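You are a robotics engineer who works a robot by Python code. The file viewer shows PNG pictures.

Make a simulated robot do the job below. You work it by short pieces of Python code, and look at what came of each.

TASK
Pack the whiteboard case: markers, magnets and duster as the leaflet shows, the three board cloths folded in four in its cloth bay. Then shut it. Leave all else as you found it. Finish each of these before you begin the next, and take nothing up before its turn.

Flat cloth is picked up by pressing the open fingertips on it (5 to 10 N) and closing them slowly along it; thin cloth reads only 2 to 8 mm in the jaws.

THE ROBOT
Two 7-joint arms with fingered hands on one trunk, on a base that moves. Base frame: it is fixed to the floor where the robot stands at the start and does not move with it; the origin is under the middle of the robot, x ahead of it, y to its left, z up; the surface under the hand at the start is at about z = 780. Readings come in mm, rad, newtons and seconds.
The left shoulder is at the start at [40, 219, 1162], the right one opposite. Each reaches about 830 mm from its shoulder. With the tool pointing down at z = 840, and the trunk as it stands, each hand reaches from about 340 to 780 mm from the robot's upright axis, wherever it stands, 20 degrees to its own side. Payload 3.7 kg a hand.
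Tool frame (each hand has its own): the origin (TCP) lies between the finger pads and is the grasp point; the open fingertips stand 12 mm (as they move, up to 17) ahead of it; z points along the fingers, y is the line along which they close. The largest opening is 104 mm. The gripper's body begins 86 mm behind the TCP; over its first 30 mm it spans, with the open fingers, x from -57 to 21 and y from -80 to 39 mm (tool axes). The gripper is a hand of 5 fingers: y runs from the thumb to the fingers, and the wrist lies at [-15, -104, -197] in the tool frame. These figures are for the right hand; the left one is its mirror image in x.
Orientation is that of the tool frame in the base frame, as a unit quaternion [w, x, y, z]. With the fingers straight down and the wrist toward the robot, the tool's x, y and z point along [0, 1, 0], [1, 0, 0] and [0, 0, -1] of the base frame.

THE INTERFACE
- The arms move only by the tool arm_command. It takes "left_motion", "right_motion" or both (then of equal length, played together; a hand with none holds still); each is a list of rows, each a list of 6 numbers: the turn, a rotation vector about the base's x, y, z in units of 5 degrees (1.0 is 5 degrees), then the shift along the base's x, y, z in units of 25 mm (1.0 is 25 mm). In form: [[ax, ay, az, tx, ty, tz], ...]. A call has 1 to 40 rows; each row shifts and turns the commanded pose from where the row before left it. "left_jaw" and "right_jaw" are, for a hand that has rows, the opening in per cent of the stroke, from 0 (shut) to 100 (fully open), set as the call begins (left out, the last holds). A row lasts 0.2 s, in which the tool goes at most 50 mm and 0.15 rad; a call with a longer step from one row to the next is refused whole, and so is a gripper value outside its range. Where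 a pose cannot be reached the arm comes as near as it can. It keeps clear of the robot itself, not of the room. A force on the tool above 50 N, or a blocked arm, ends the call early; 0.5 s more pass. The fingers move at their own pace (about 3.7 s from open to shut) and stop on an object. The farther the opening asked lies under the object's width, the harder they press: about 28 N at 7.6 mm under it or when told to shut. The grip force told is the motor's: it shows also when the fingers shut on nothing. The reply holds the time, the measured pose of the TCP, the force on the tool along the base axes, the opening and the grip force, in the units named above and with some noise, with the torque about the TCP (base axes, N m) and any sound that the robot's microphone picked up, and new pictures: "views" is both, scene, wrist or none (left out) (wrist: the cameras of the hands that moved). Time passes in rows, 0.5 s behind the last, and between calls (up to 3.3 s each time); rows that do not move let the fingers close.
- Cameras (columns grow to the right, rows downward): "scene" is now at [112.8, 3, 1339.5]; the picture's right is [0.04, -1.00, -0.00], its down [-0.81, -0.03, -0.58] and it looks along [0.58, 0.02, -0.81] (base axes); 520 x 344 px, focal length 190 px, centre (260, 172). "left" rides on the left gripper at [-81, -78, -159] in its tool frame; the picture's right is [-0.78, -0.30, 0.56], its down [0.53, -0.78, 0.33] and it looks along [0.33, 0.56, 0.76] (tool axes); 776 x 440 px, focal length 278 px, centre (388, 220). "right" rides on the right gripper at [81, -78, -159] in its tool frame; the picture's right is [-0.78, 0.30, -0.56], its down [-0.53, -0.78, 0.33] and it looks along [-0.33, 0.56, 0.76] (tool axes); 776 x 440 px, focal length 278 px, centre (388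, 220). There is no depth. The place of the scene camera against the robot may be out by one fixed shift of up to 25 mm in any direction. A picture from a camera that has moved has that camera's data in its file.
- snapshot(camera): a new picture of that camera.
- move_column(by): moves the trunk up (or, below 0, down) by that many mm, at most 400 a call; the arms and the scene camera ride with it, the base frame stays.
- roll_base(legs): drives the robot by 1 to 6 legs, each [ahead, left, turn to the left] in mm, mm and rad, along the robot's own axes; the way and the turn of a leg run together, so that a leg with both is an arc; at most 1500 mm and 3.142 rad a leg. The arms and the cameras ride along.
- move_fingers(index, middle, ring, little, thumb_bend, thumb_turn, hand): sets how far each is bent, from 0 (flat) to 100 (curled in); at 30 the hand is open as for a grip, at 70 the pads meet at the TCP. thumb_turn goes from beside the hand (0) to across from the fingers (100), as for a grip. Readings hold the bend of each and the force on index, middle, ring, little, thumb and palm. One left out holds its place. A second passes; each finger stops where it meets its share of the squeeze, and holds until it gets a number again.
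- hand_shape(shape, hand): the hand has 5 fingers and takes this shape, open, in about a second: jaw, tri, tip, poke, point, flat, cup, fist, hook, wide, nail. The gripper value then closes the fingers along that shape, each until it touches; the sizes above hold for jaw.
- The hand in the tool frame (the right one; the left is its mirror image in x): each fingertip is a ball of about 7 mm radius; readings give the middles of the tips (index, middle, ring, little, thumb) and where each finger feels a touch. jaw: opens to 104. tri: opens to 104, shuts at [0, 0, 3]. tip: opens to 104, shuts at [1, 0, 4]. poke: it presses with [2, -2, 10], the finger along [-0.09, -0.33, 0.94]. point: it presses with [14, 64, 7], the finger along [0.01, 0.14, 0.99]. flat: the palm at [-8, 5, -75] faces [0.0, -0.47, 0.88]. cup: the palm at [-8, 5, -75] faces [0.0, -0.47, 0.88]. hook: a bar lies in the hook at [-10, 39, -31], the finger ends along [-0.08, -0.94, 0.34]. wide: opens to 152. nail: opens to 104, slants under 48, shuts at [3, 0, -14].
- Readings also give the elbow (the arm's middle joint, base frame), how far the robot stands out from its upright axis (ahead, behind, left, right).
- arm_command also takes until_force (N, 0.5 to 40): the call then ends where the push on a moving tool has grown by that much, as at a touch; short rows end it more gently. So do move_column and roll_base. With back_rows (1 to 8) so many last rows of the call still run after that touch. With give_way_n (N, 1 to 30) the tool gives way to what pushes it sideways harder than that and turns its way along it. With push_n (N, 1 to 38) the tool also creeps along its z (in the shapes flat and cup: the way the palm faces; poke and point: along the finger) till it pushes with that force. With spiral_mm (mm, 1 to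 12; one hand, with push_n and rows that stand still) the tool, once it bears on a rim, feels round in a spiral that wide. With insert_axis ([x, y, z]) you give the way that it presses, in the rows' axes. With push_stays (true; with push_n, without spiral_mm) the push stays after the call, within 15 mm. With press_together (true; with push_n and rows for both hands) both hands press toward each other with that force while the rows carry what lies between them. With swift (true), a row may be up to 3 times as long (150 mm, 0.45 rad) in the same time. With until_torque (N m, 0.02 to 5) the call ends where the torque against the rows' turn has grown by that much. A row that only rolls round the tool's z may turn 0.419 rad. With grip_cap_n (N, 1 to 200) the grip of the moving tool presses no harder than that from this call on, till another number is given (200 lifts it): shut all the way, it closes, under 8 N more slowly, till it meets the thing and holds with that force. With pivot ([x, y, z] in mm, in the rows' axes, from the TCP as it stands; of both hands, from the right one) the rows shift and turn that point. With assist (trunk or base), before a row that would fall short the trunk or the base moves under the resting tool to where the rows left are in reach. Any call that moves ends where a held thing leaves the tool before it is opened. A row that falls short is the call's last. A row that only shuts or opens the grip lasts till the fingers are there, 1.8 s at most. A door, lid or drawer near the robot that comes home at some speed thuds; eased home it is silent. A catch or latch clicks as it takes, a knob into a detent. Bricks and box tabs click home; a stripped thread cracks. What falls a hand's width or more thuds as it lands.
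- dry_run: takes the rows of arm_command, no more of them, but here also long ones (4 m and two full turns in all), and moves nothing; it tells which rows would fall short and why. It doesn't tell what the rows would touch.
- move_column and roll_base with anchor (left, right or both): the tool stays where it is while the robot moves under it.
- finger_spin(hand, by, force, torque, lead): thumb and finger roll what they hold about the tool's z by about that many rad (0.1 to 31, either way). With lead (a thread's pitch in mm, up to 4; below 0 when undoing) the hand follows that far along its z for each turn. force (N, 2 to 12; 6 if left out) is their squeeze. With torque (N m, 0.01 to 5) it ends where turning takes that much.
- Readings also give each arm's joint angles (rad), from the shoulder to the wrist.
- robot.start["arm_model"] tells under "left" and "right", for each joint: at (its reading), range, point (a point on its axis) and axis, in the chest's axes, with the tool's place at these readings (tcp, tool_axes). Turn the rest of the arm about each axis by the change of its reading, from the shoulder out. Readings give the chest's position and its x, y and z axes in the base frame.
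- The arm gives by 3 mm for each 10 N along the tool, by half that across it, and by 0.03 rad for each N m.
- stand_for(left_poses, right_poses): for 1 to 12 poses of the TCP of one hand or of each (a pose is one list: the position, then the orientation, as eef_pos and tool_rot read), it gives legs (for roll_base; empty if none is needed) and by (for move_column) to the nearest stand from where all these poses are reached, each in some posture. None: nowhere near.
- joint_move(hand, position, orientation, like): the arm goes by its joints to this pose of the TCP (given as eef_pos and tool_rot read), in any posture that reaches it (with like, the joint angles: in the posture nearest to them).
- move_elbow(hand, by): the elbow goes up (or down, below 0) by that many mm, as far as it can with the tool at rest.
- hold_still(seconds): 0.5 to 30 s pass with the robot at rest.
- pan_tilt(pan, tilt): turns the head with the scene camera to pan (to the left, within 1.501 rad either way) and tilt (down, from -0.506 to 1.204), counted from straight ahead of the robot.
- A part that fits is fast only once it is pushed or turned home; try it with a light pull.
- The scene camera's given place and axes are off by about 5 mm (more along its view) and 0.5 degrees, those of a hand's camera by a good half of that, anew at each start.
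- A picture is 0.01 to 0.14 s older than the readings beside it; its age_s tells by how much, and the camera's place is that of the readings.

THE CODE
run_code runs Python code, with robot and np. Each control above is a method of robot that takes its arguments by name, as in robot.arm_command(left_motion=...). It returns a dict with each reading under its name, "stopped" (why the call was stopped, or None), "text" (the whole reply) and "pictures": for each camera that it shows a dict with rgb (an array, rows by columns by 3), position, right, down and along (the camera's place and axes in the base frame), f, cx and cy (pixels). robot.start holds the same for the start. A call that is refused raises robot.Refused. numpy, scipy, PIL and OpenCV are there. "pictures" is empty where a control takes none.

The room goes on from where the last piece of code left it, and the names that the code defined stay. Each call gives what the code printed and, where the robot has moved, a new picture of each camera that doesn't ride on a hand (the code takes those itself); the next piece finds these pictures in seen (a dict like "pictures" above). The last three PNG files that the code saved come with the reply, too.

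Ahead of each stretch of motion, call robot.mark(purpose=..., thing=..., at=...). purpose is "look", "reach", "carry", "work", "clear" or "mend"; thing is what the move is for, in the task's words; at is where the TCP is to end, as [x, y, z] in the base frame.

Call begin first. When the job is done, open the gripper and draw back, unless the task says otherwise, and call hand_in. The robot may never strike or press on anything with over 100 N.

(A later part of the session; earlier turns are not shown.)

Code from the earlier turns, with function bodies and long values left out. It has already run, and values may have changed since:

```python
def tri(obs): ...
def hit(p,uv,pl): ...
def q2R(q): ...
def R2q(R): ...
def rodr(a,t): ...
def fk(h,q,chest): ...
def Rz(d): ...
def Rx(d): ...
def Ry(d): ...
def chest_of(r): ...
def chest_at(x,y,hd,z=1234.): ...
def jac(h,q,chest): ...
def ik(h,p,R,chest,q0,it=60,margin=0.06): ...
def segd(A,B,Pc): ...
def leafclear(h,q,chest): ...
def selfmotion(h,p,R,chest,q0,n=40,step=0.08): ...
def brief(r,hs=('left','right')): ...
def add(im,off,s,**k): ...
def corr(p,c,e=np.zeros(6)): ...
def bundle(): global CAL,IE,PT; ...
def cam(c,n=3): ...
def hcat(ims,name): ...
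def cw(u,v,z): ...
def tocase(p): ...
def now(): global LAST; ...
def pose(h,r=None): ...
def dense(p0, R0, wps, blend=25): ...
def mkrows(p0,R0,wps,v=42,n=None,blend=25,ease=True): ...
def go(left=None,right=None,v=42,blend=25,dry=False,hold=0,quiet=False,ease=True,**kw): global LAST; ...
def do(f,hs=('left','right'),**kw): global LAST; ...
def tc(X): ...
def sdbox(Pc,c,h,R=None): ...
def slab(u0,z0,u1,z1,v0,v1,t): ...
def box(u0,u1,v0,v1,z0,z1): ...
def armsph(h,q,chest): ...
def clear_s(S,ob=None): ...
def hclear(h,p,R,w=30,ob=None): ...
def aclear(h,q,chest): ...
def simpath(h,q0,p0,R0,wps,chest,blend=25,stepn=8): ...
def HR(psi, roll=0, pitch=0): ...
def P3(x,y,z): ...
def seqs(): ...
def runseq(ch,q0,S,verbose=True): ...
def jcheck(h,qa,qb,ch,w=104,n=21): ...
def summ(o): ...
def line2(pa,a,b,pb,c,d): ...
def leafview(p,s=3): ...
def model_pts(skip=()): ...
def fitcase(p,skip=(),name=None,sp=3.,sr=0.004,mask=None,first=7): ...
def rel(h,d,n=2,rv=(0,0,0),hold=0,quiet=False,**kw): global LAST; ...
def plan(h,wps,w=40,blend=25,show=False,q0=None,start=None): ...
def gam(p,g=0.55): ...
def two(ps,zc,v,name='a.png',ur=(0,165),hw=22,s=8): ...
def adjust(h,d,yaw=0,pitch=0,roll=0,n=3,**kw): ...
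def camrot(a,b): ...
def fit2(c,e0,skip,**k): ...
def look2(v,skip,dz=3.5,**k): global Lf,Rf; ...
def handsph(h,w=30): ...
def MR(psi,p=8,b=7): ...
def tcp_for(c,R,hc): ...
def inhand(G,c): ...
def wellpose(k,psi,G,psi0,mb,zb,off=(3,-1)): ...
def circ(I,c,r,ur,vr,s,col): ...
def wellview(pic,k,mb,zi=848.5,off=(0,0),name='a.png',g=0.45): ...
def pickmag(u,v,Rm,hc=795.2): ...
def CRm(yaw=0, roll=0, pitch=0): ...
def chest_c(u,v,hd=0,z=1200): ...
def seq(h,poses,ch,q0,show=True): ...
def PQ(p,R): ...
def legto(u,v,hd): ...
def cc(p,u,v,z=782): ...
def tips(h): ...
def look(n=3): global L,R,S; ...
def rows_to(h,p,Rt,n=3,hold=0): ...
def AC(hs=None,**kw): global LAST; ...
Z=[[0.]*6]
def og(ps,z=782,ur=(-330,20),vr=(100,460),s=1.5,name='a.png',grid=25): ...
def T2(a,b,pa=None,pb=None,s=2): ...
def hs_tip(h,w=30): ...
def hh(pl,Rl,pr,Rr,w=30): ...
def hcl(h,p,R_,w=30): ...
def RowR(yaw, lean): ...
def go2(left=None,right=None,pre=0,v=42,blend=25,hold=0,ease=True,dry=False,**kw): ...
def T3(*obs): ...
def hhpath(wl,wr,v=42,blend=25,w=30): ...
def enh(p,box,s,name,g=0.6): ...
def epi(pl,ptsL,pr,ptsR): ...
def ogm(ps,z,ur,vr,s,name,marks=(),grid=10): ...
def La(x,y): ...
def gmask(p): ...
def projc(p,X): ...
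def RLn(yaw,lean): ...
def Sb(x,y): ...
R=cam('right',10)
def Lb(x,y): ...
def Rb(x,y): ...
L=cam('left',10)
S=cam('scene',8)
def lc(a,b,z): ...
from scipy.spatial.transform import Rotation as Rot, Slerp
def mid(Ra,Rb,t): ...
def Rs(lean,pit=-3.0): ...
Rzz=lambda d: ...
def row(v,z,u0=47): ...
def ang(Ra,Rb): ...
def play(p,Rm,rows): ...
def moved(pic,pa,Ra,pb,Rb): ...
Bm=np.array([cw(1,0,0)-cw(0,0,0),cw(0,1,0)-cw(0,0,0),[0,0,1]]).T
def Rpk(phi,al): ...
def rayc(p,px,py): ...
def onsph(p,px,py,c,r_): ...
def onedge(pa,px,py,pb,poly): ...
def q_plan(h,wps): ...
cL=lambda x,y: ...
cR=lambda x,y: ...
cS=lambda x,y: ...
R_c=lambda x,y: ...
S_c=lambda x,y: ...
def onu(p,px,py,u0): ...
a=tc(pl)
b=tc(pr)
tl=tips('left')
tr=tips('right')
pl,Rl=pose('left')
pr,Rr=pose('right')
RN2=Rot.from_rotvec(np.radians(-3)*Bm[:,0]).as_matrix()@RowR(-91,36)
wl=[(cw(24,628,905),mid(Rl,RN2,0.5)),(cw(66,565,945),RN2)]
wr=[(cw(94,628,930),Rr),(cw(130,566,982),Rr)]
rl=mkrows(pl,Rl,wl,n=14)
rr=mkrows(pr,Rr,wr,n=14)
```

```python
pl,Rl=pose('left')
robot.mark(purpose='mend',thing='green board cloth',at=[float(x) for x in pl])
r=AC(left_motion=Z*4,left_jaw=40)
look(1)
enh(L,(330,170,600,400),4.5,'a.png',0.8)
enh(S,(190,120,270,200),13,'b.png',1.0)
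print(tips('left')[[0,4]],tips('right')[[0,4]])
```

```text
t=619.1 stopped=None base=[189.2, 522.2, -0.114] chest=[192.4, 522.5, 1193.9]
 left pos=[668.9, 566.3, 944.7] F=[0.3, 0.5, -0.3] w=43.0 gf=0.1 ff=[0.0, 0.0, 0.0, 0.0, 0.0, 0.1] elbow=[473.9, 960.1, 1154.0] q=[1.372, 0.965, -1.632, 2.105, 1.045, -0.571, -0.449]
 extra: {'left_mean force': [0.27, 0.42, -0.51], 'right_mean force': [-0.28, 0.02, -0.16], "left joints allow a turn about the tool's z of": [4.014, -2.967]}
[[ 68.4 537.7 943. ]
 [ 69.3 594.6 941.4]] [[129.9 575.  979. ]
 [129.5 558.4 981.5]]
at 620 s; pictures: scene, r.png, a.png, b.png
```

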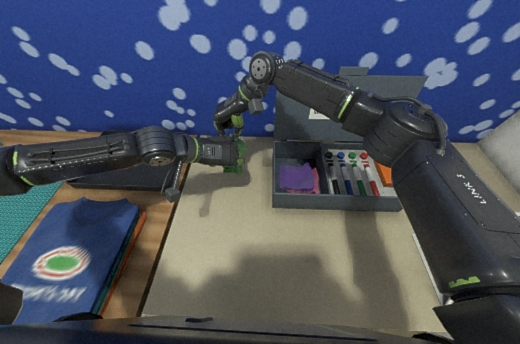

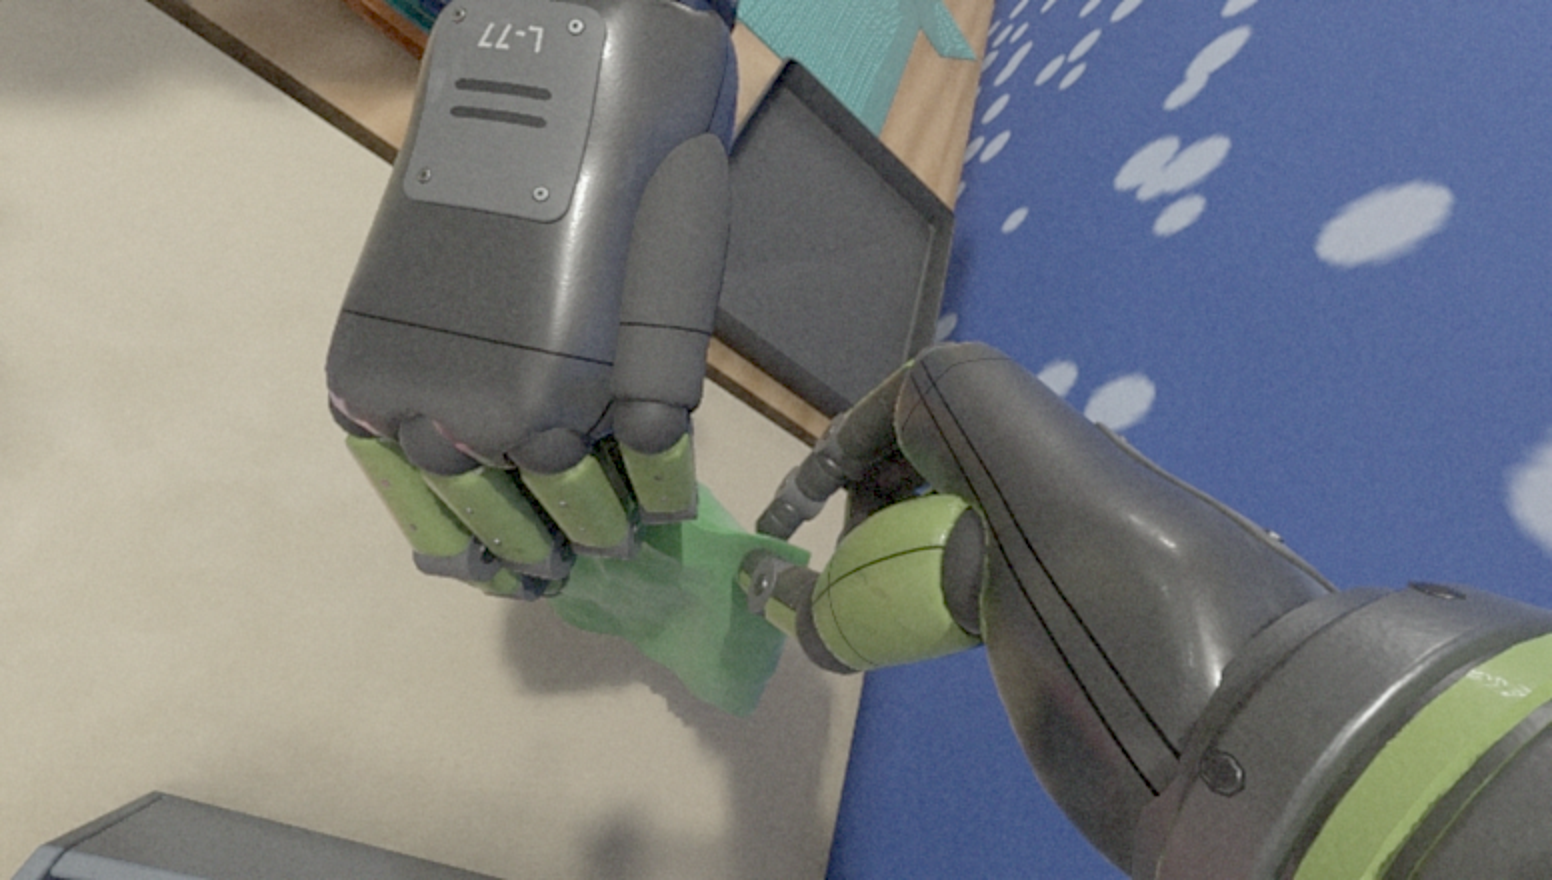

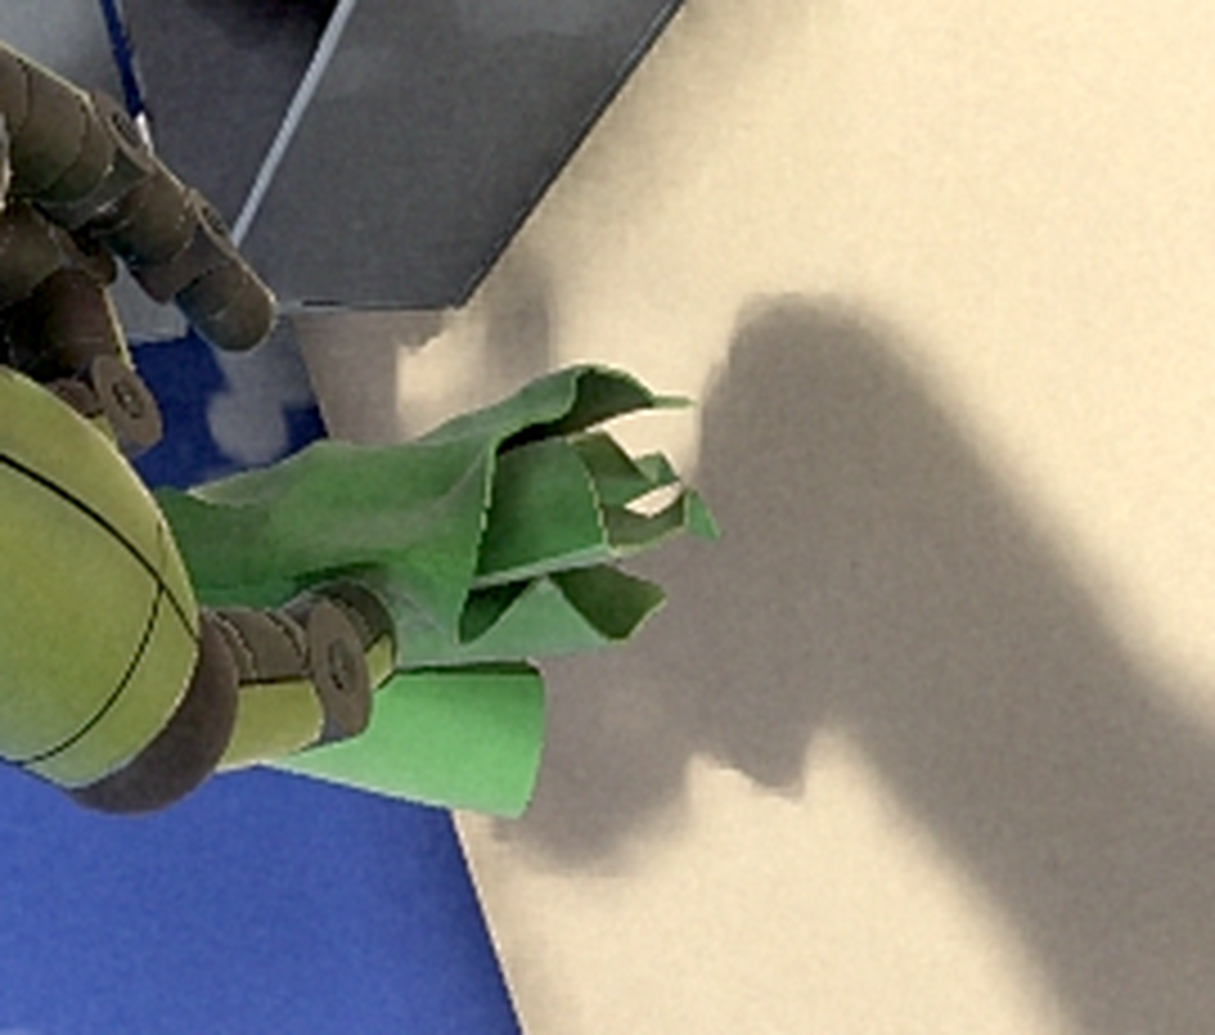

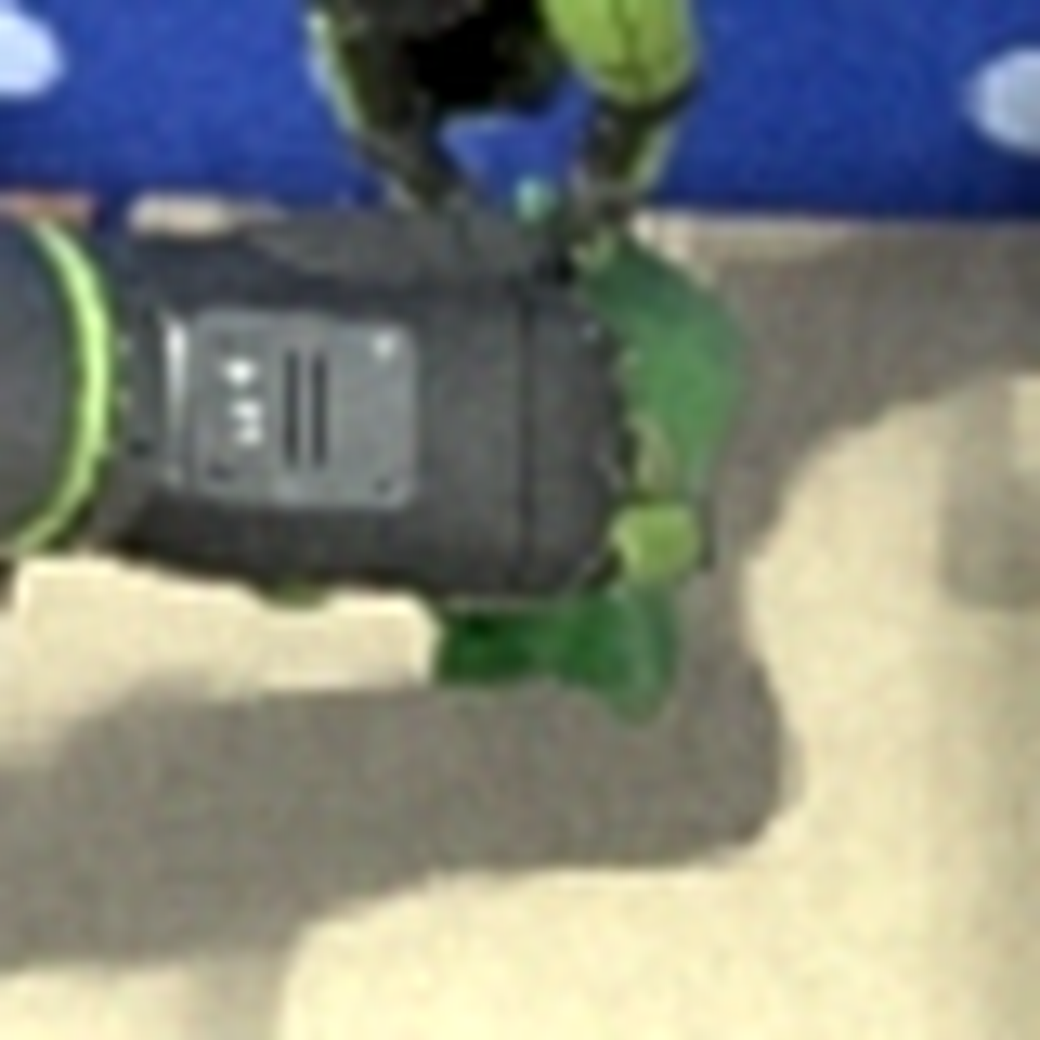

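```python
look(3)
print(pose('left')); print(pose('right'))
print(tips('left')); print(tips('right'))
import inspect
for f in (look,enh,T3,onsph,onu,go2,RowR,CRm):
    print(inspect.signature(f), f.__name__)
from PIL import Image
Image.fromarray(S['rgb']).resize((1560,1032),Image.LANCZOS).save('a.png')
```

```text
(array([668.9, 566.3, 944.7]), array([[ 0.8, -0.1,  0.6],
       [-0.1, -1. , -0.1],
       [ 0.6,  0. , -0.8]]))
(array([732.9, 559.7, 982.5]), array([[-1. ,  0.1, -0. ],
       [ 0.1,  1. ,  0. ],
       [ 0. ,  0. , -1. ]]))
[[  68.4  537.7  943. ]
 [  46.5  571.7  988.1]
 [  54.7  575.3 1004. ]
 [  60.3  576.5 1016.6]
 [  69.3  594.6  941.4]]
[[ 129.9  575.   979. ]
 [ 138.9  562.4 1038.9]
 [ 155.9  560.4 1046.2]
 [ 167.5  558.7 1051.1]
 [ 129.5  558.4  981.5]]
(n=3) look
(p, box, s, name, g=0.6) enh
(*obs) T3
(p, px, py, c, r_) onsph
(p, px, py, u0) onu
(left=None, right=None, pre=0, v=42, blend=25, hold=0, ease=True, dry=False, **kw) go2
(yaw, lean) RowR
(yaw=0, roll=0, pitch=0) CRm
at 620 s; pictures: l.png, r.png, a.png
```

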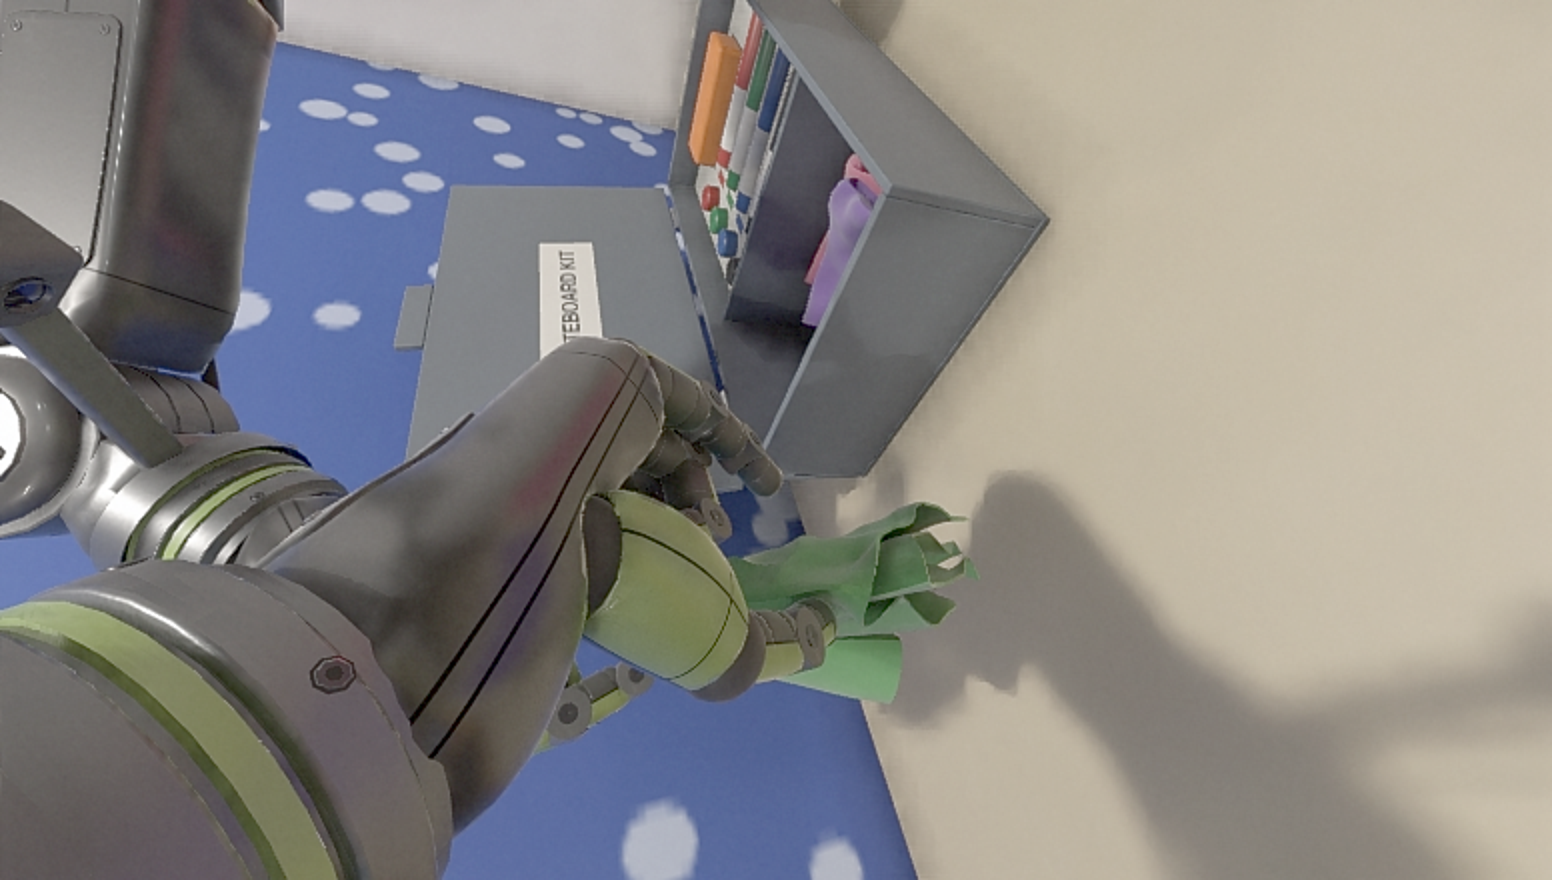

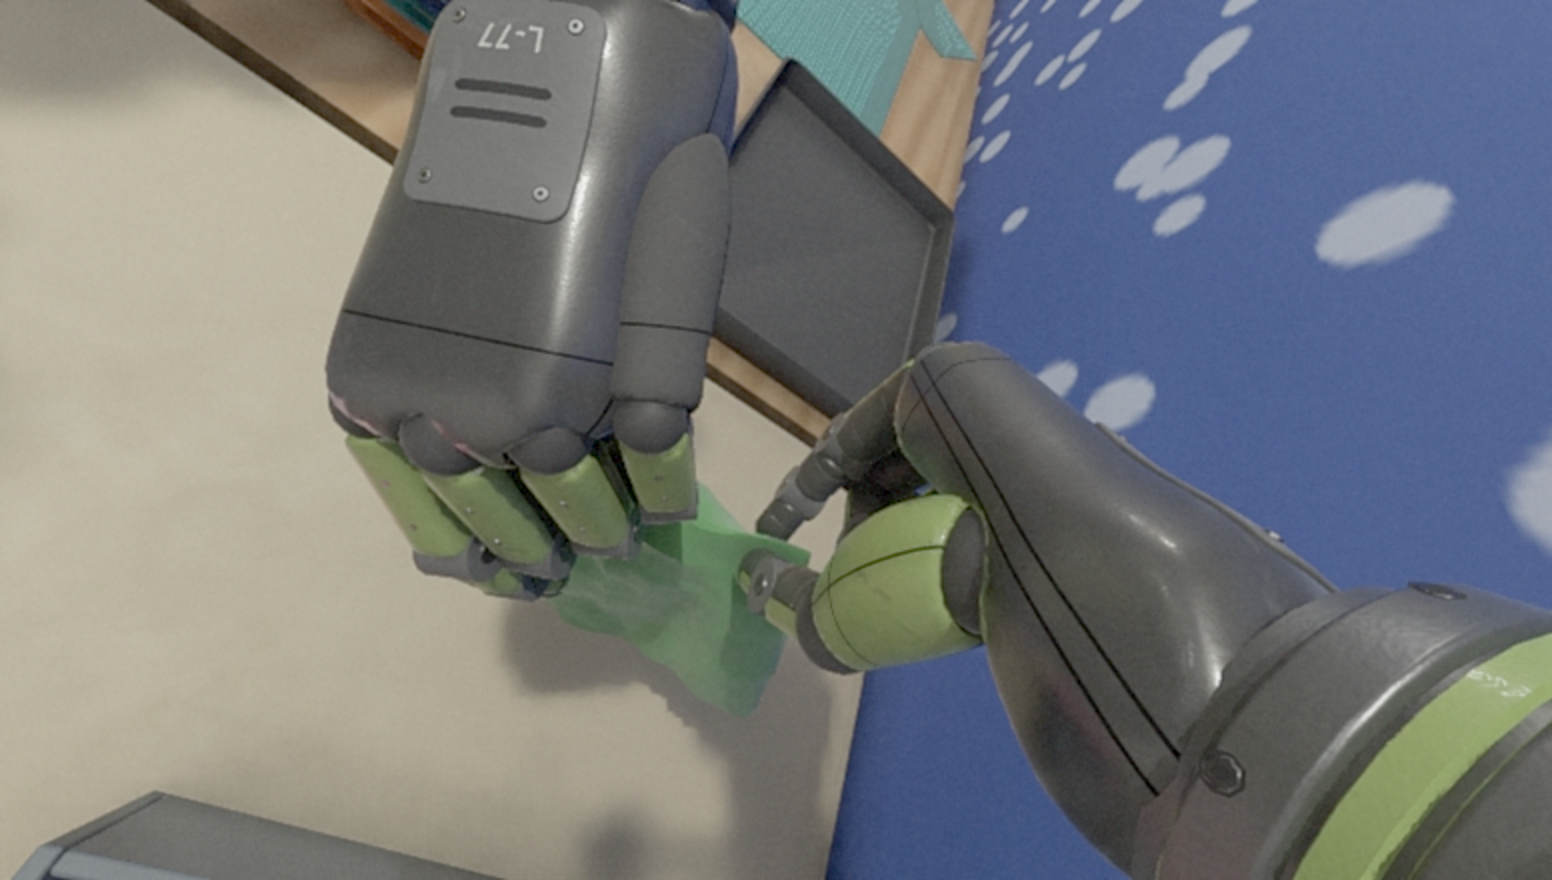

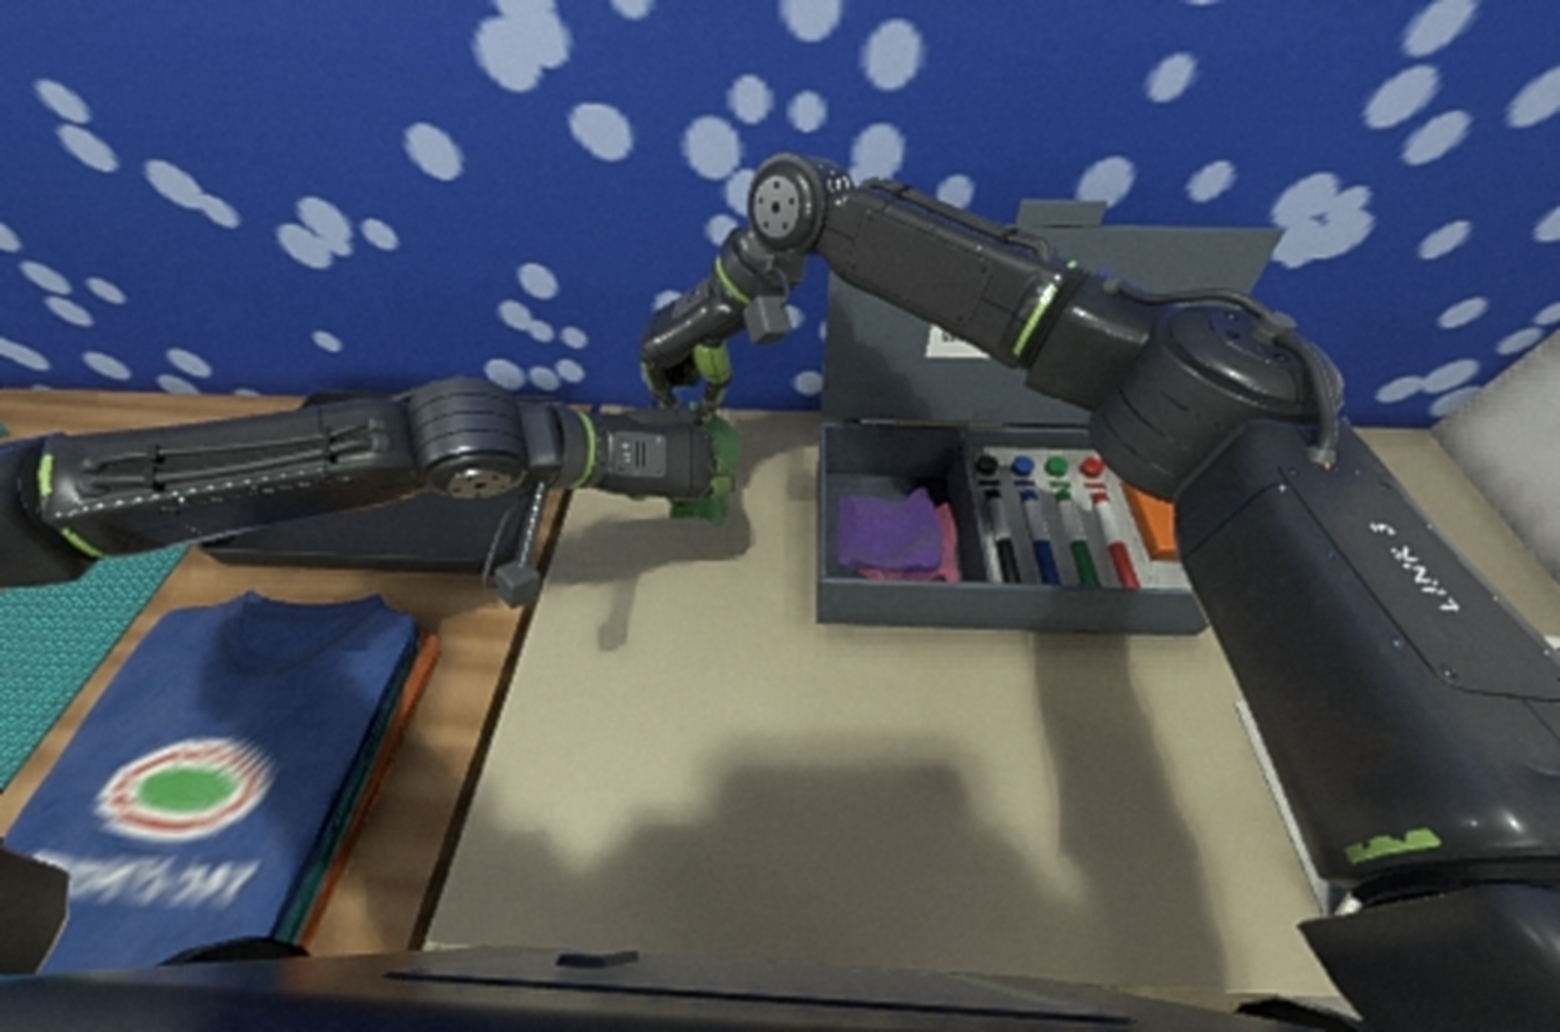

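```python
enh(L,(330,200,530,370),6,'a.png',0.8)
enh(R,(240,210,440,380),6,'b.png',0.8)
enh(S,(200,115,270,190),14,'c.png',0.8)
for nm,p in (('L',L),('R',R),('S',S)):
    print(nm, tc(np.array(p['position'])))
    for h in ('left','right'):
        t=tips(h)
        print('  ',h,[np.round(projc(p,cw(*t[i])),1) for i in (0,4)])
```

```text
L [ -91.6  649.8 1022.7]
   left [array([381.5, 239.5]), array([404.9, 312.1])]
   right [array([327.9, 325.5]), array([322.3, 305.5])]
R [  45.5  490.6 1140.1]
   left [array([269.9, 282.5]), array([307. , 216.5])]
   right [array([388.4, 262.9]), array([383.3, 283.4])]
S [-291.7  460.5 1384.4]
   left [array([239.9, 160. ]), array([221.2, 159.6])]
   right [array([228.7, 136.5]), array([234. , 136.2])]
at 620 s; pictures: a.png, b.png, c.png
```

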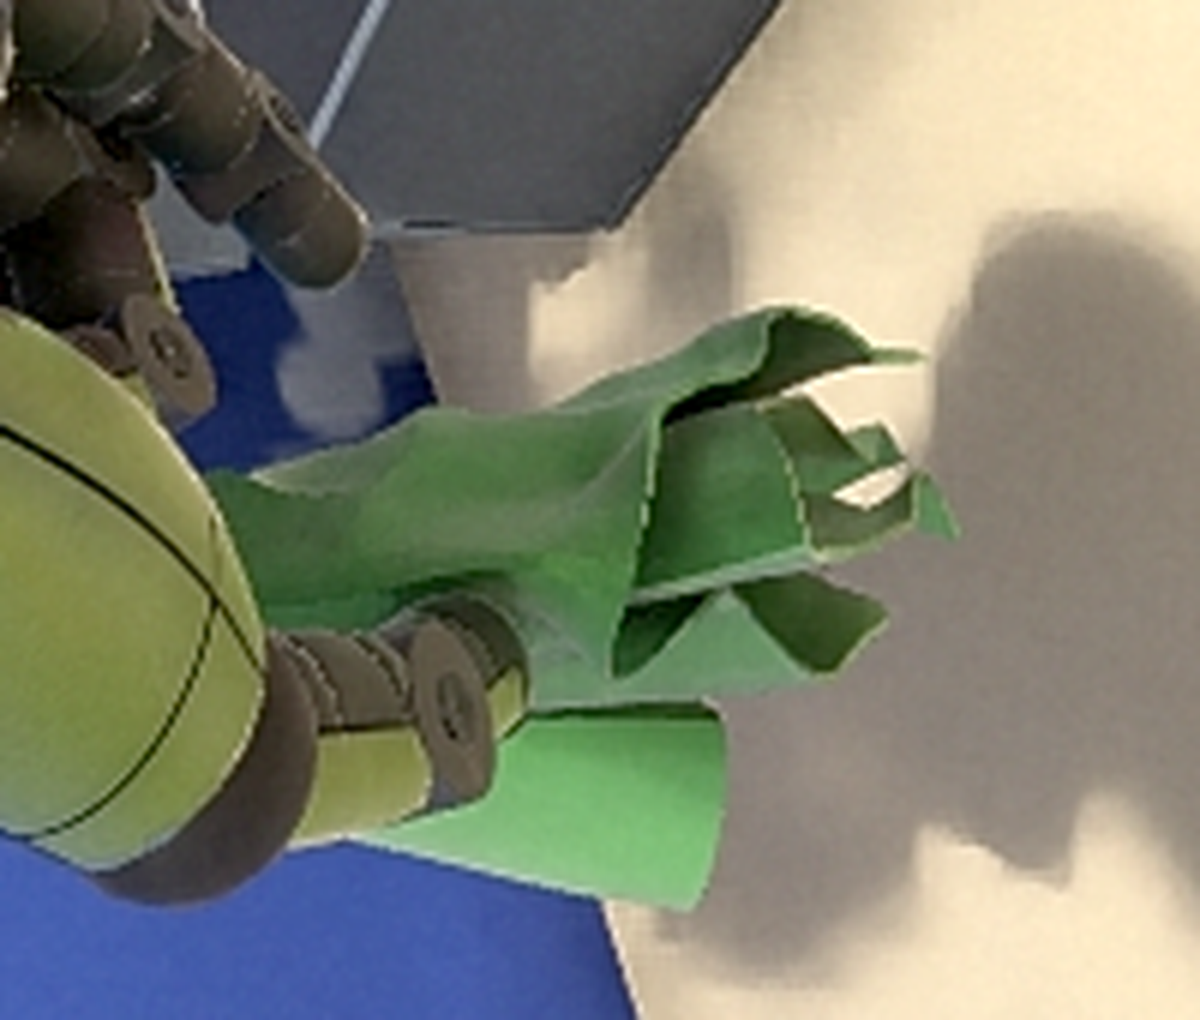

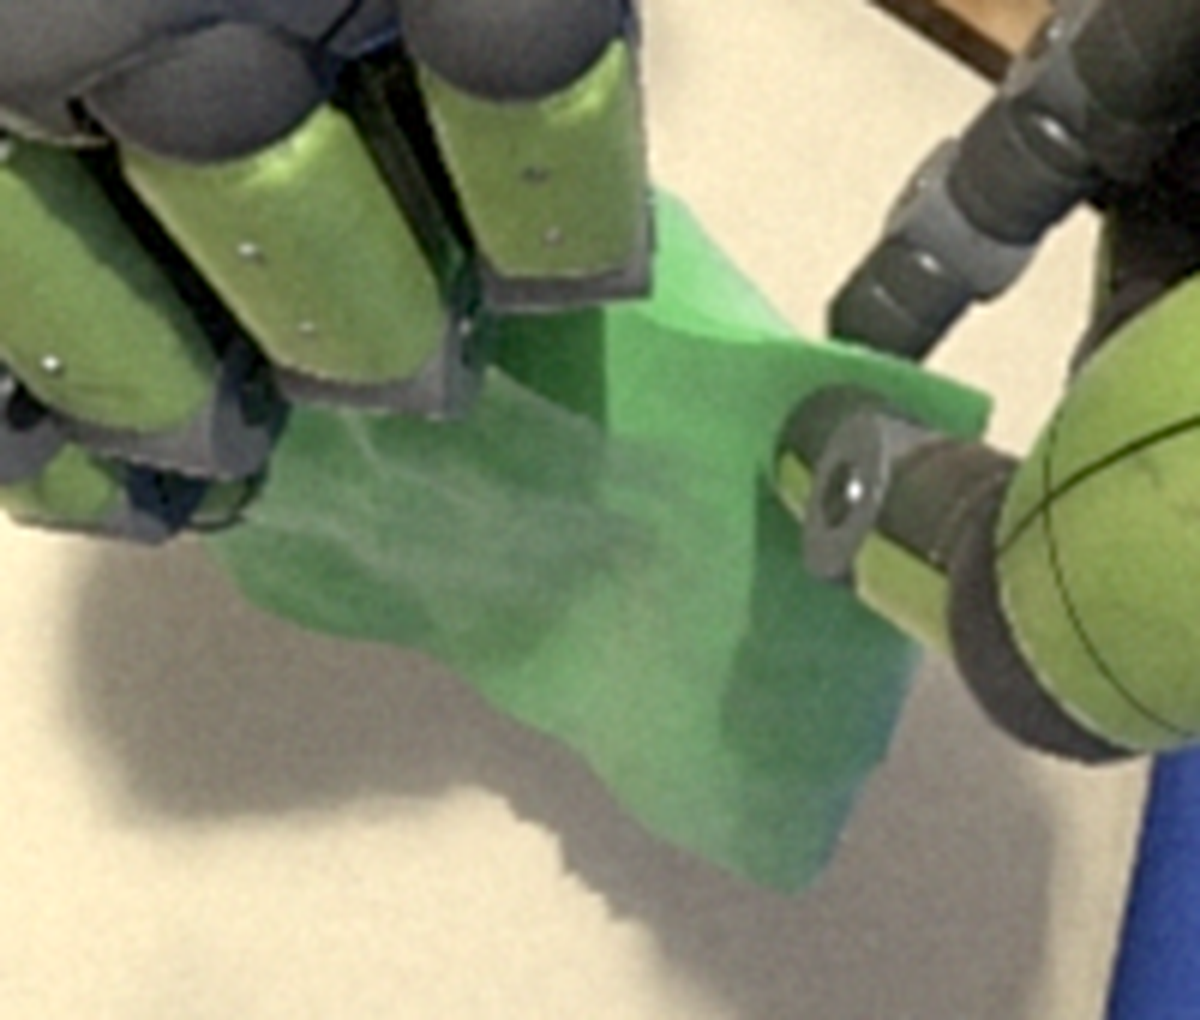

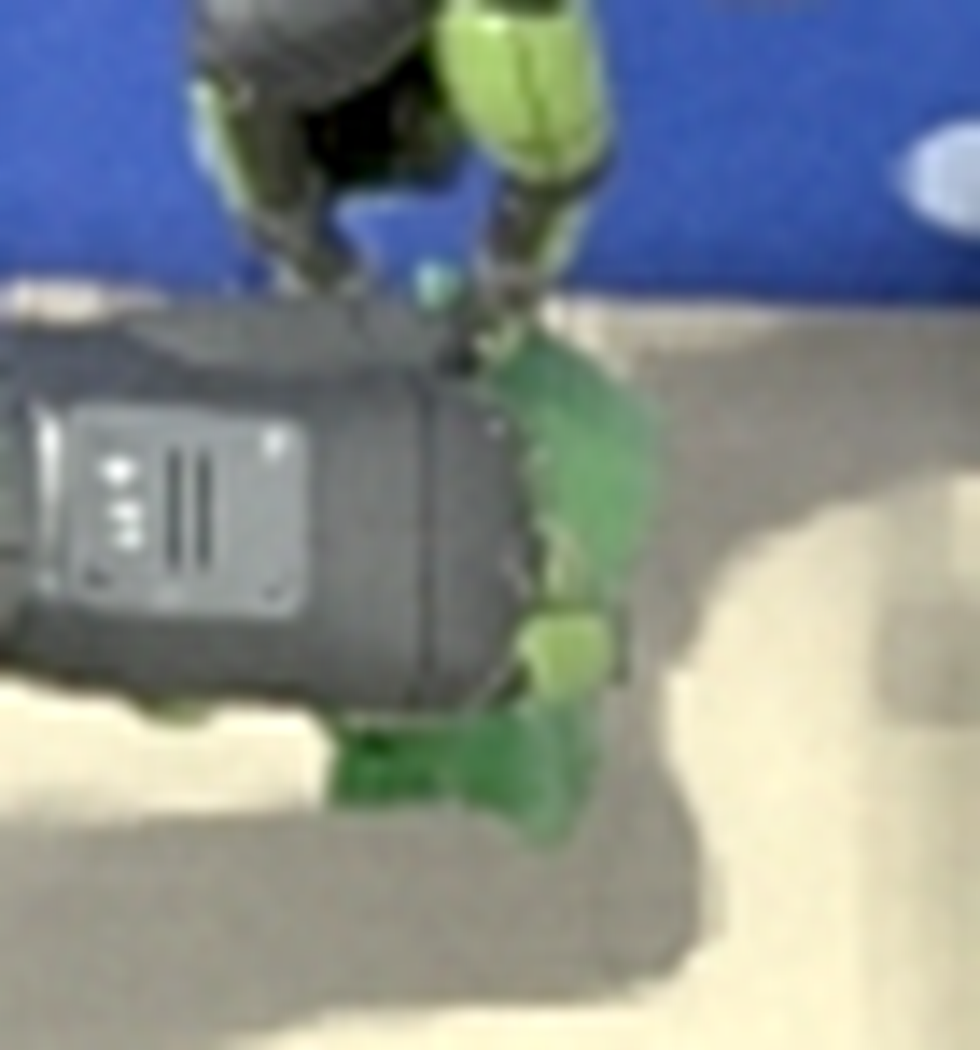

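```python
c0=np.array([130,566,980.])
def Lp(x,y): return (L,330+x/6,200+y/6)
def Sp(x,y): return (S,200+x/14,115+y/14)
def Rp(x,y): return (R,240+x/6,210+y/6)
pts={'outR':(660,410),'outM':(640,540),'outL':(615,675),'inR':(760,402),'inL':(810,555),'fluteR':(790,310),'cornerOR':(920,355),'cornerIR':(900,460),'cornerIL':(957,535),'cornerOL':(887,618),'fluteL':(830,675),'notchL':(735,590),'tubeL':(725,715),'tubeL2':(690,908)}
for k,(x,y) in pts.items():
    o=Lp(x,y)
    print(k,[ (r_,np.round(onsph(o[0],o[1],o[2],c0,r_),0).tolist()) for r_ in (95,110,125)])
print(T3(Lp(615,675),Sp(335,800)))
print(T3(Lp(790,310),Sp(545,845)))
print(T3(Lp(660,410),Sp(470,805)))
```

```text
outR [(95, [70.0, 565.0, 901.0]), (110, [106.0, 546.0, 874.0]), (125, [127.0, 536.0, 859.0])]
outM [(95, [103.0, 568.0, 889.0]), (110, [130.0, 557.0, 870.0]), (125, [149.0, 549.0, 858.0])]
outL [(95, [127.0, 579.0, 886.0]), (110, [149.0, 572.0, 872.0]), (125, [167.0, 566.0, 861.0])]
inR [(95, [60.0, 571.0, 894.0]), (110, [60.0, 571.0, 894.0]), (125, [101.0, 549.0, 860.0])]
inL [(95, [66.0, 588.0, 892.0]), (110, [66.0, 588.0, 892.0]), (125, [109.0, 572.0, 857.0])]
fluteR [(95, [49.0, 564.0, 893.0]), (110, [49.0, 564.0, 893.0]), (125, [76.0, 548.0, 869.0])]
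cornerOR [(95, [40.0, 577.0, 887.0]), (110, [40.0, 577.0, 887.0]), (125, [40.0, 577.0, 887.0])]
cornerIR [(95, [50.0, 585.0, 887.0]), (110, [50.0, 585.0, 887.0]), (125, [62.0, 579.0, 876.0])]
cornerIL [(95, [49.0, 595.0, 886.0]), (110, [49.0, 595.0, 886.0]), (125, [49.0, 595.0, 886.0])]
cornerOL [(95, [62.0, 599.0, 889.0]), (110, [62.0, 599.0, 889.0]), (125, [92.0, 589.0, 863.0])]
fluteL [(95, [71.0, 601.0, 893.0]), (110, [71.0, 601.0, 893.0]), (125, [115.0, 588.0, 858.0])]
notchL [(95, [76.0, 588.0, 897.0]), (110, [109.0, 575.0, 872.0]), (125, [132.0, 567.0, 855.0])]
tubeL [(95, [84.0, 600.0, 900.0]), (110, [123.0, 589.0, 873.0]), (125, [145.0, 582.0, 857.0])]
tubeL2 [(95, [94.0, 618.0, 908.0]), (110, [139.0, 610.0, 880.0]), (125, [161.0, 606.0, 866.0])]
(array([ 48.3, 594.1, 923.4]), [12.9, 12.9])
(array([ 68. , 549.2, 870.1]), [4.7, 4.7])
(array([ 60.1, 564.3, 900.7]), [7.6, 7.6])
at 620 s; pictures: none, as the robot has not moved
```

```python
RN3=RowR(-93,50)
print(np.round(Bm.T@RN3,2)); print(np.round(Bm.T@RN2,2))
wl=[(cw(60,577,937),RN3)]
plan('left',wl)
pr,Rr=pose('right')
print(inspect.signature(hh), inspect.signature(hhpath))
for P in ((60,577,937),(85,577,920),(95,577,915),(105,575,908)):
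    print(P,hh(cw(*P),RN3,pr,Rr,60))
plan('left',[(cw(60,577,937),RN3),(cw(95,577,915),RN3)])
```

```text
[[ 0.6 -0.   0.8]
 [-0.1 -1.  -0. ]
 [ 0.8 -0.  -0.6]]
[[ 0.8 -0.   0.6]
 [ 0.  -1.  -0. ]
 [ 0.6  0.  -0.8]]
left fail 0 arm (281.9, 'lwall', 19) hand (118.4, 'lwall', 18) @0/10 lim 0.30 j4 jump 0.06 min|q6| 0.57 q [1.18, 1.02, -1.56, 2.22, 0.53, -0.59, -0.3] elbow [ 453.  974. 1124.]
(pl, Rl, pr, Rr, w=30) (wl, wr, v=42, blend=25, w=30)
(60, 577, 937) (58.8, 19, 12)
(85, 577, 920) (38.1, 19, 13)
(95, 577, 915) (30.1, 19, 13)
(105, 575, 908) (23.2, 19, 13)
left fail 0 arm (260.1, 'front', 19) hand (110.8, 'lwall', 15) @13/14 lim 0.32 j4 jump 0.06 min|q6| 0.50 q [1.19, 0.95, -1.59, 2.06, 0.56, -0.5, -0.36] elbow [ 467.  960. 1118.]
at 620 s; pictures: none, as the robot has not moved
```

```python
L0=L; R0=R; S0=S
robot.mark(purpose='mend',thing='green board cloth',at=[float(x) for x in cw(60,577,937)])
r=go2([(cw(60,577,937),RN3)],None,v=25,left_jaw=55,hold=1)
print(r['stopped'] if isinstance(r,dict) else r)
look(3)
print(tips('left'))
enh(L,(330,160,560,370),5,'a.png',0.8)
enh(R,(220,190,440,380),5,'b.png',0.8)
enh(S,(200,115,270,190),14,'c.png',0.8)
```

```text
t=621.0 stopped=None base=[189.2, 522.2, -0.114] chest=[192.1, 522.7, 1193.9]
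 left pos=[663.2, 578.5, 937.7] F=[0.6, 0.2, -0.5] w=56.0 gf=0.1 ff=[0.0, 0.1, 0.0, 0.0, 0.0, 0.0] elbow=[450.1, 973.9, 1125.0] q=[1.176, 1.025, -1.553, 2.229, 0.522, -0.595, -0.297]
 extra: {"left joints allow a turn about the tool's z of": [4.014, -2.793]}
None
[[  61.   541.1  934. ]
 [  29.3  580.7  975.1]
 [  33.3  583.   992.8]
 [  35.6  583.2 1006.5]
 [  63.3  614.   936.6]]
at 621 s; pictures: scene, a.png, b.png, c.png
```

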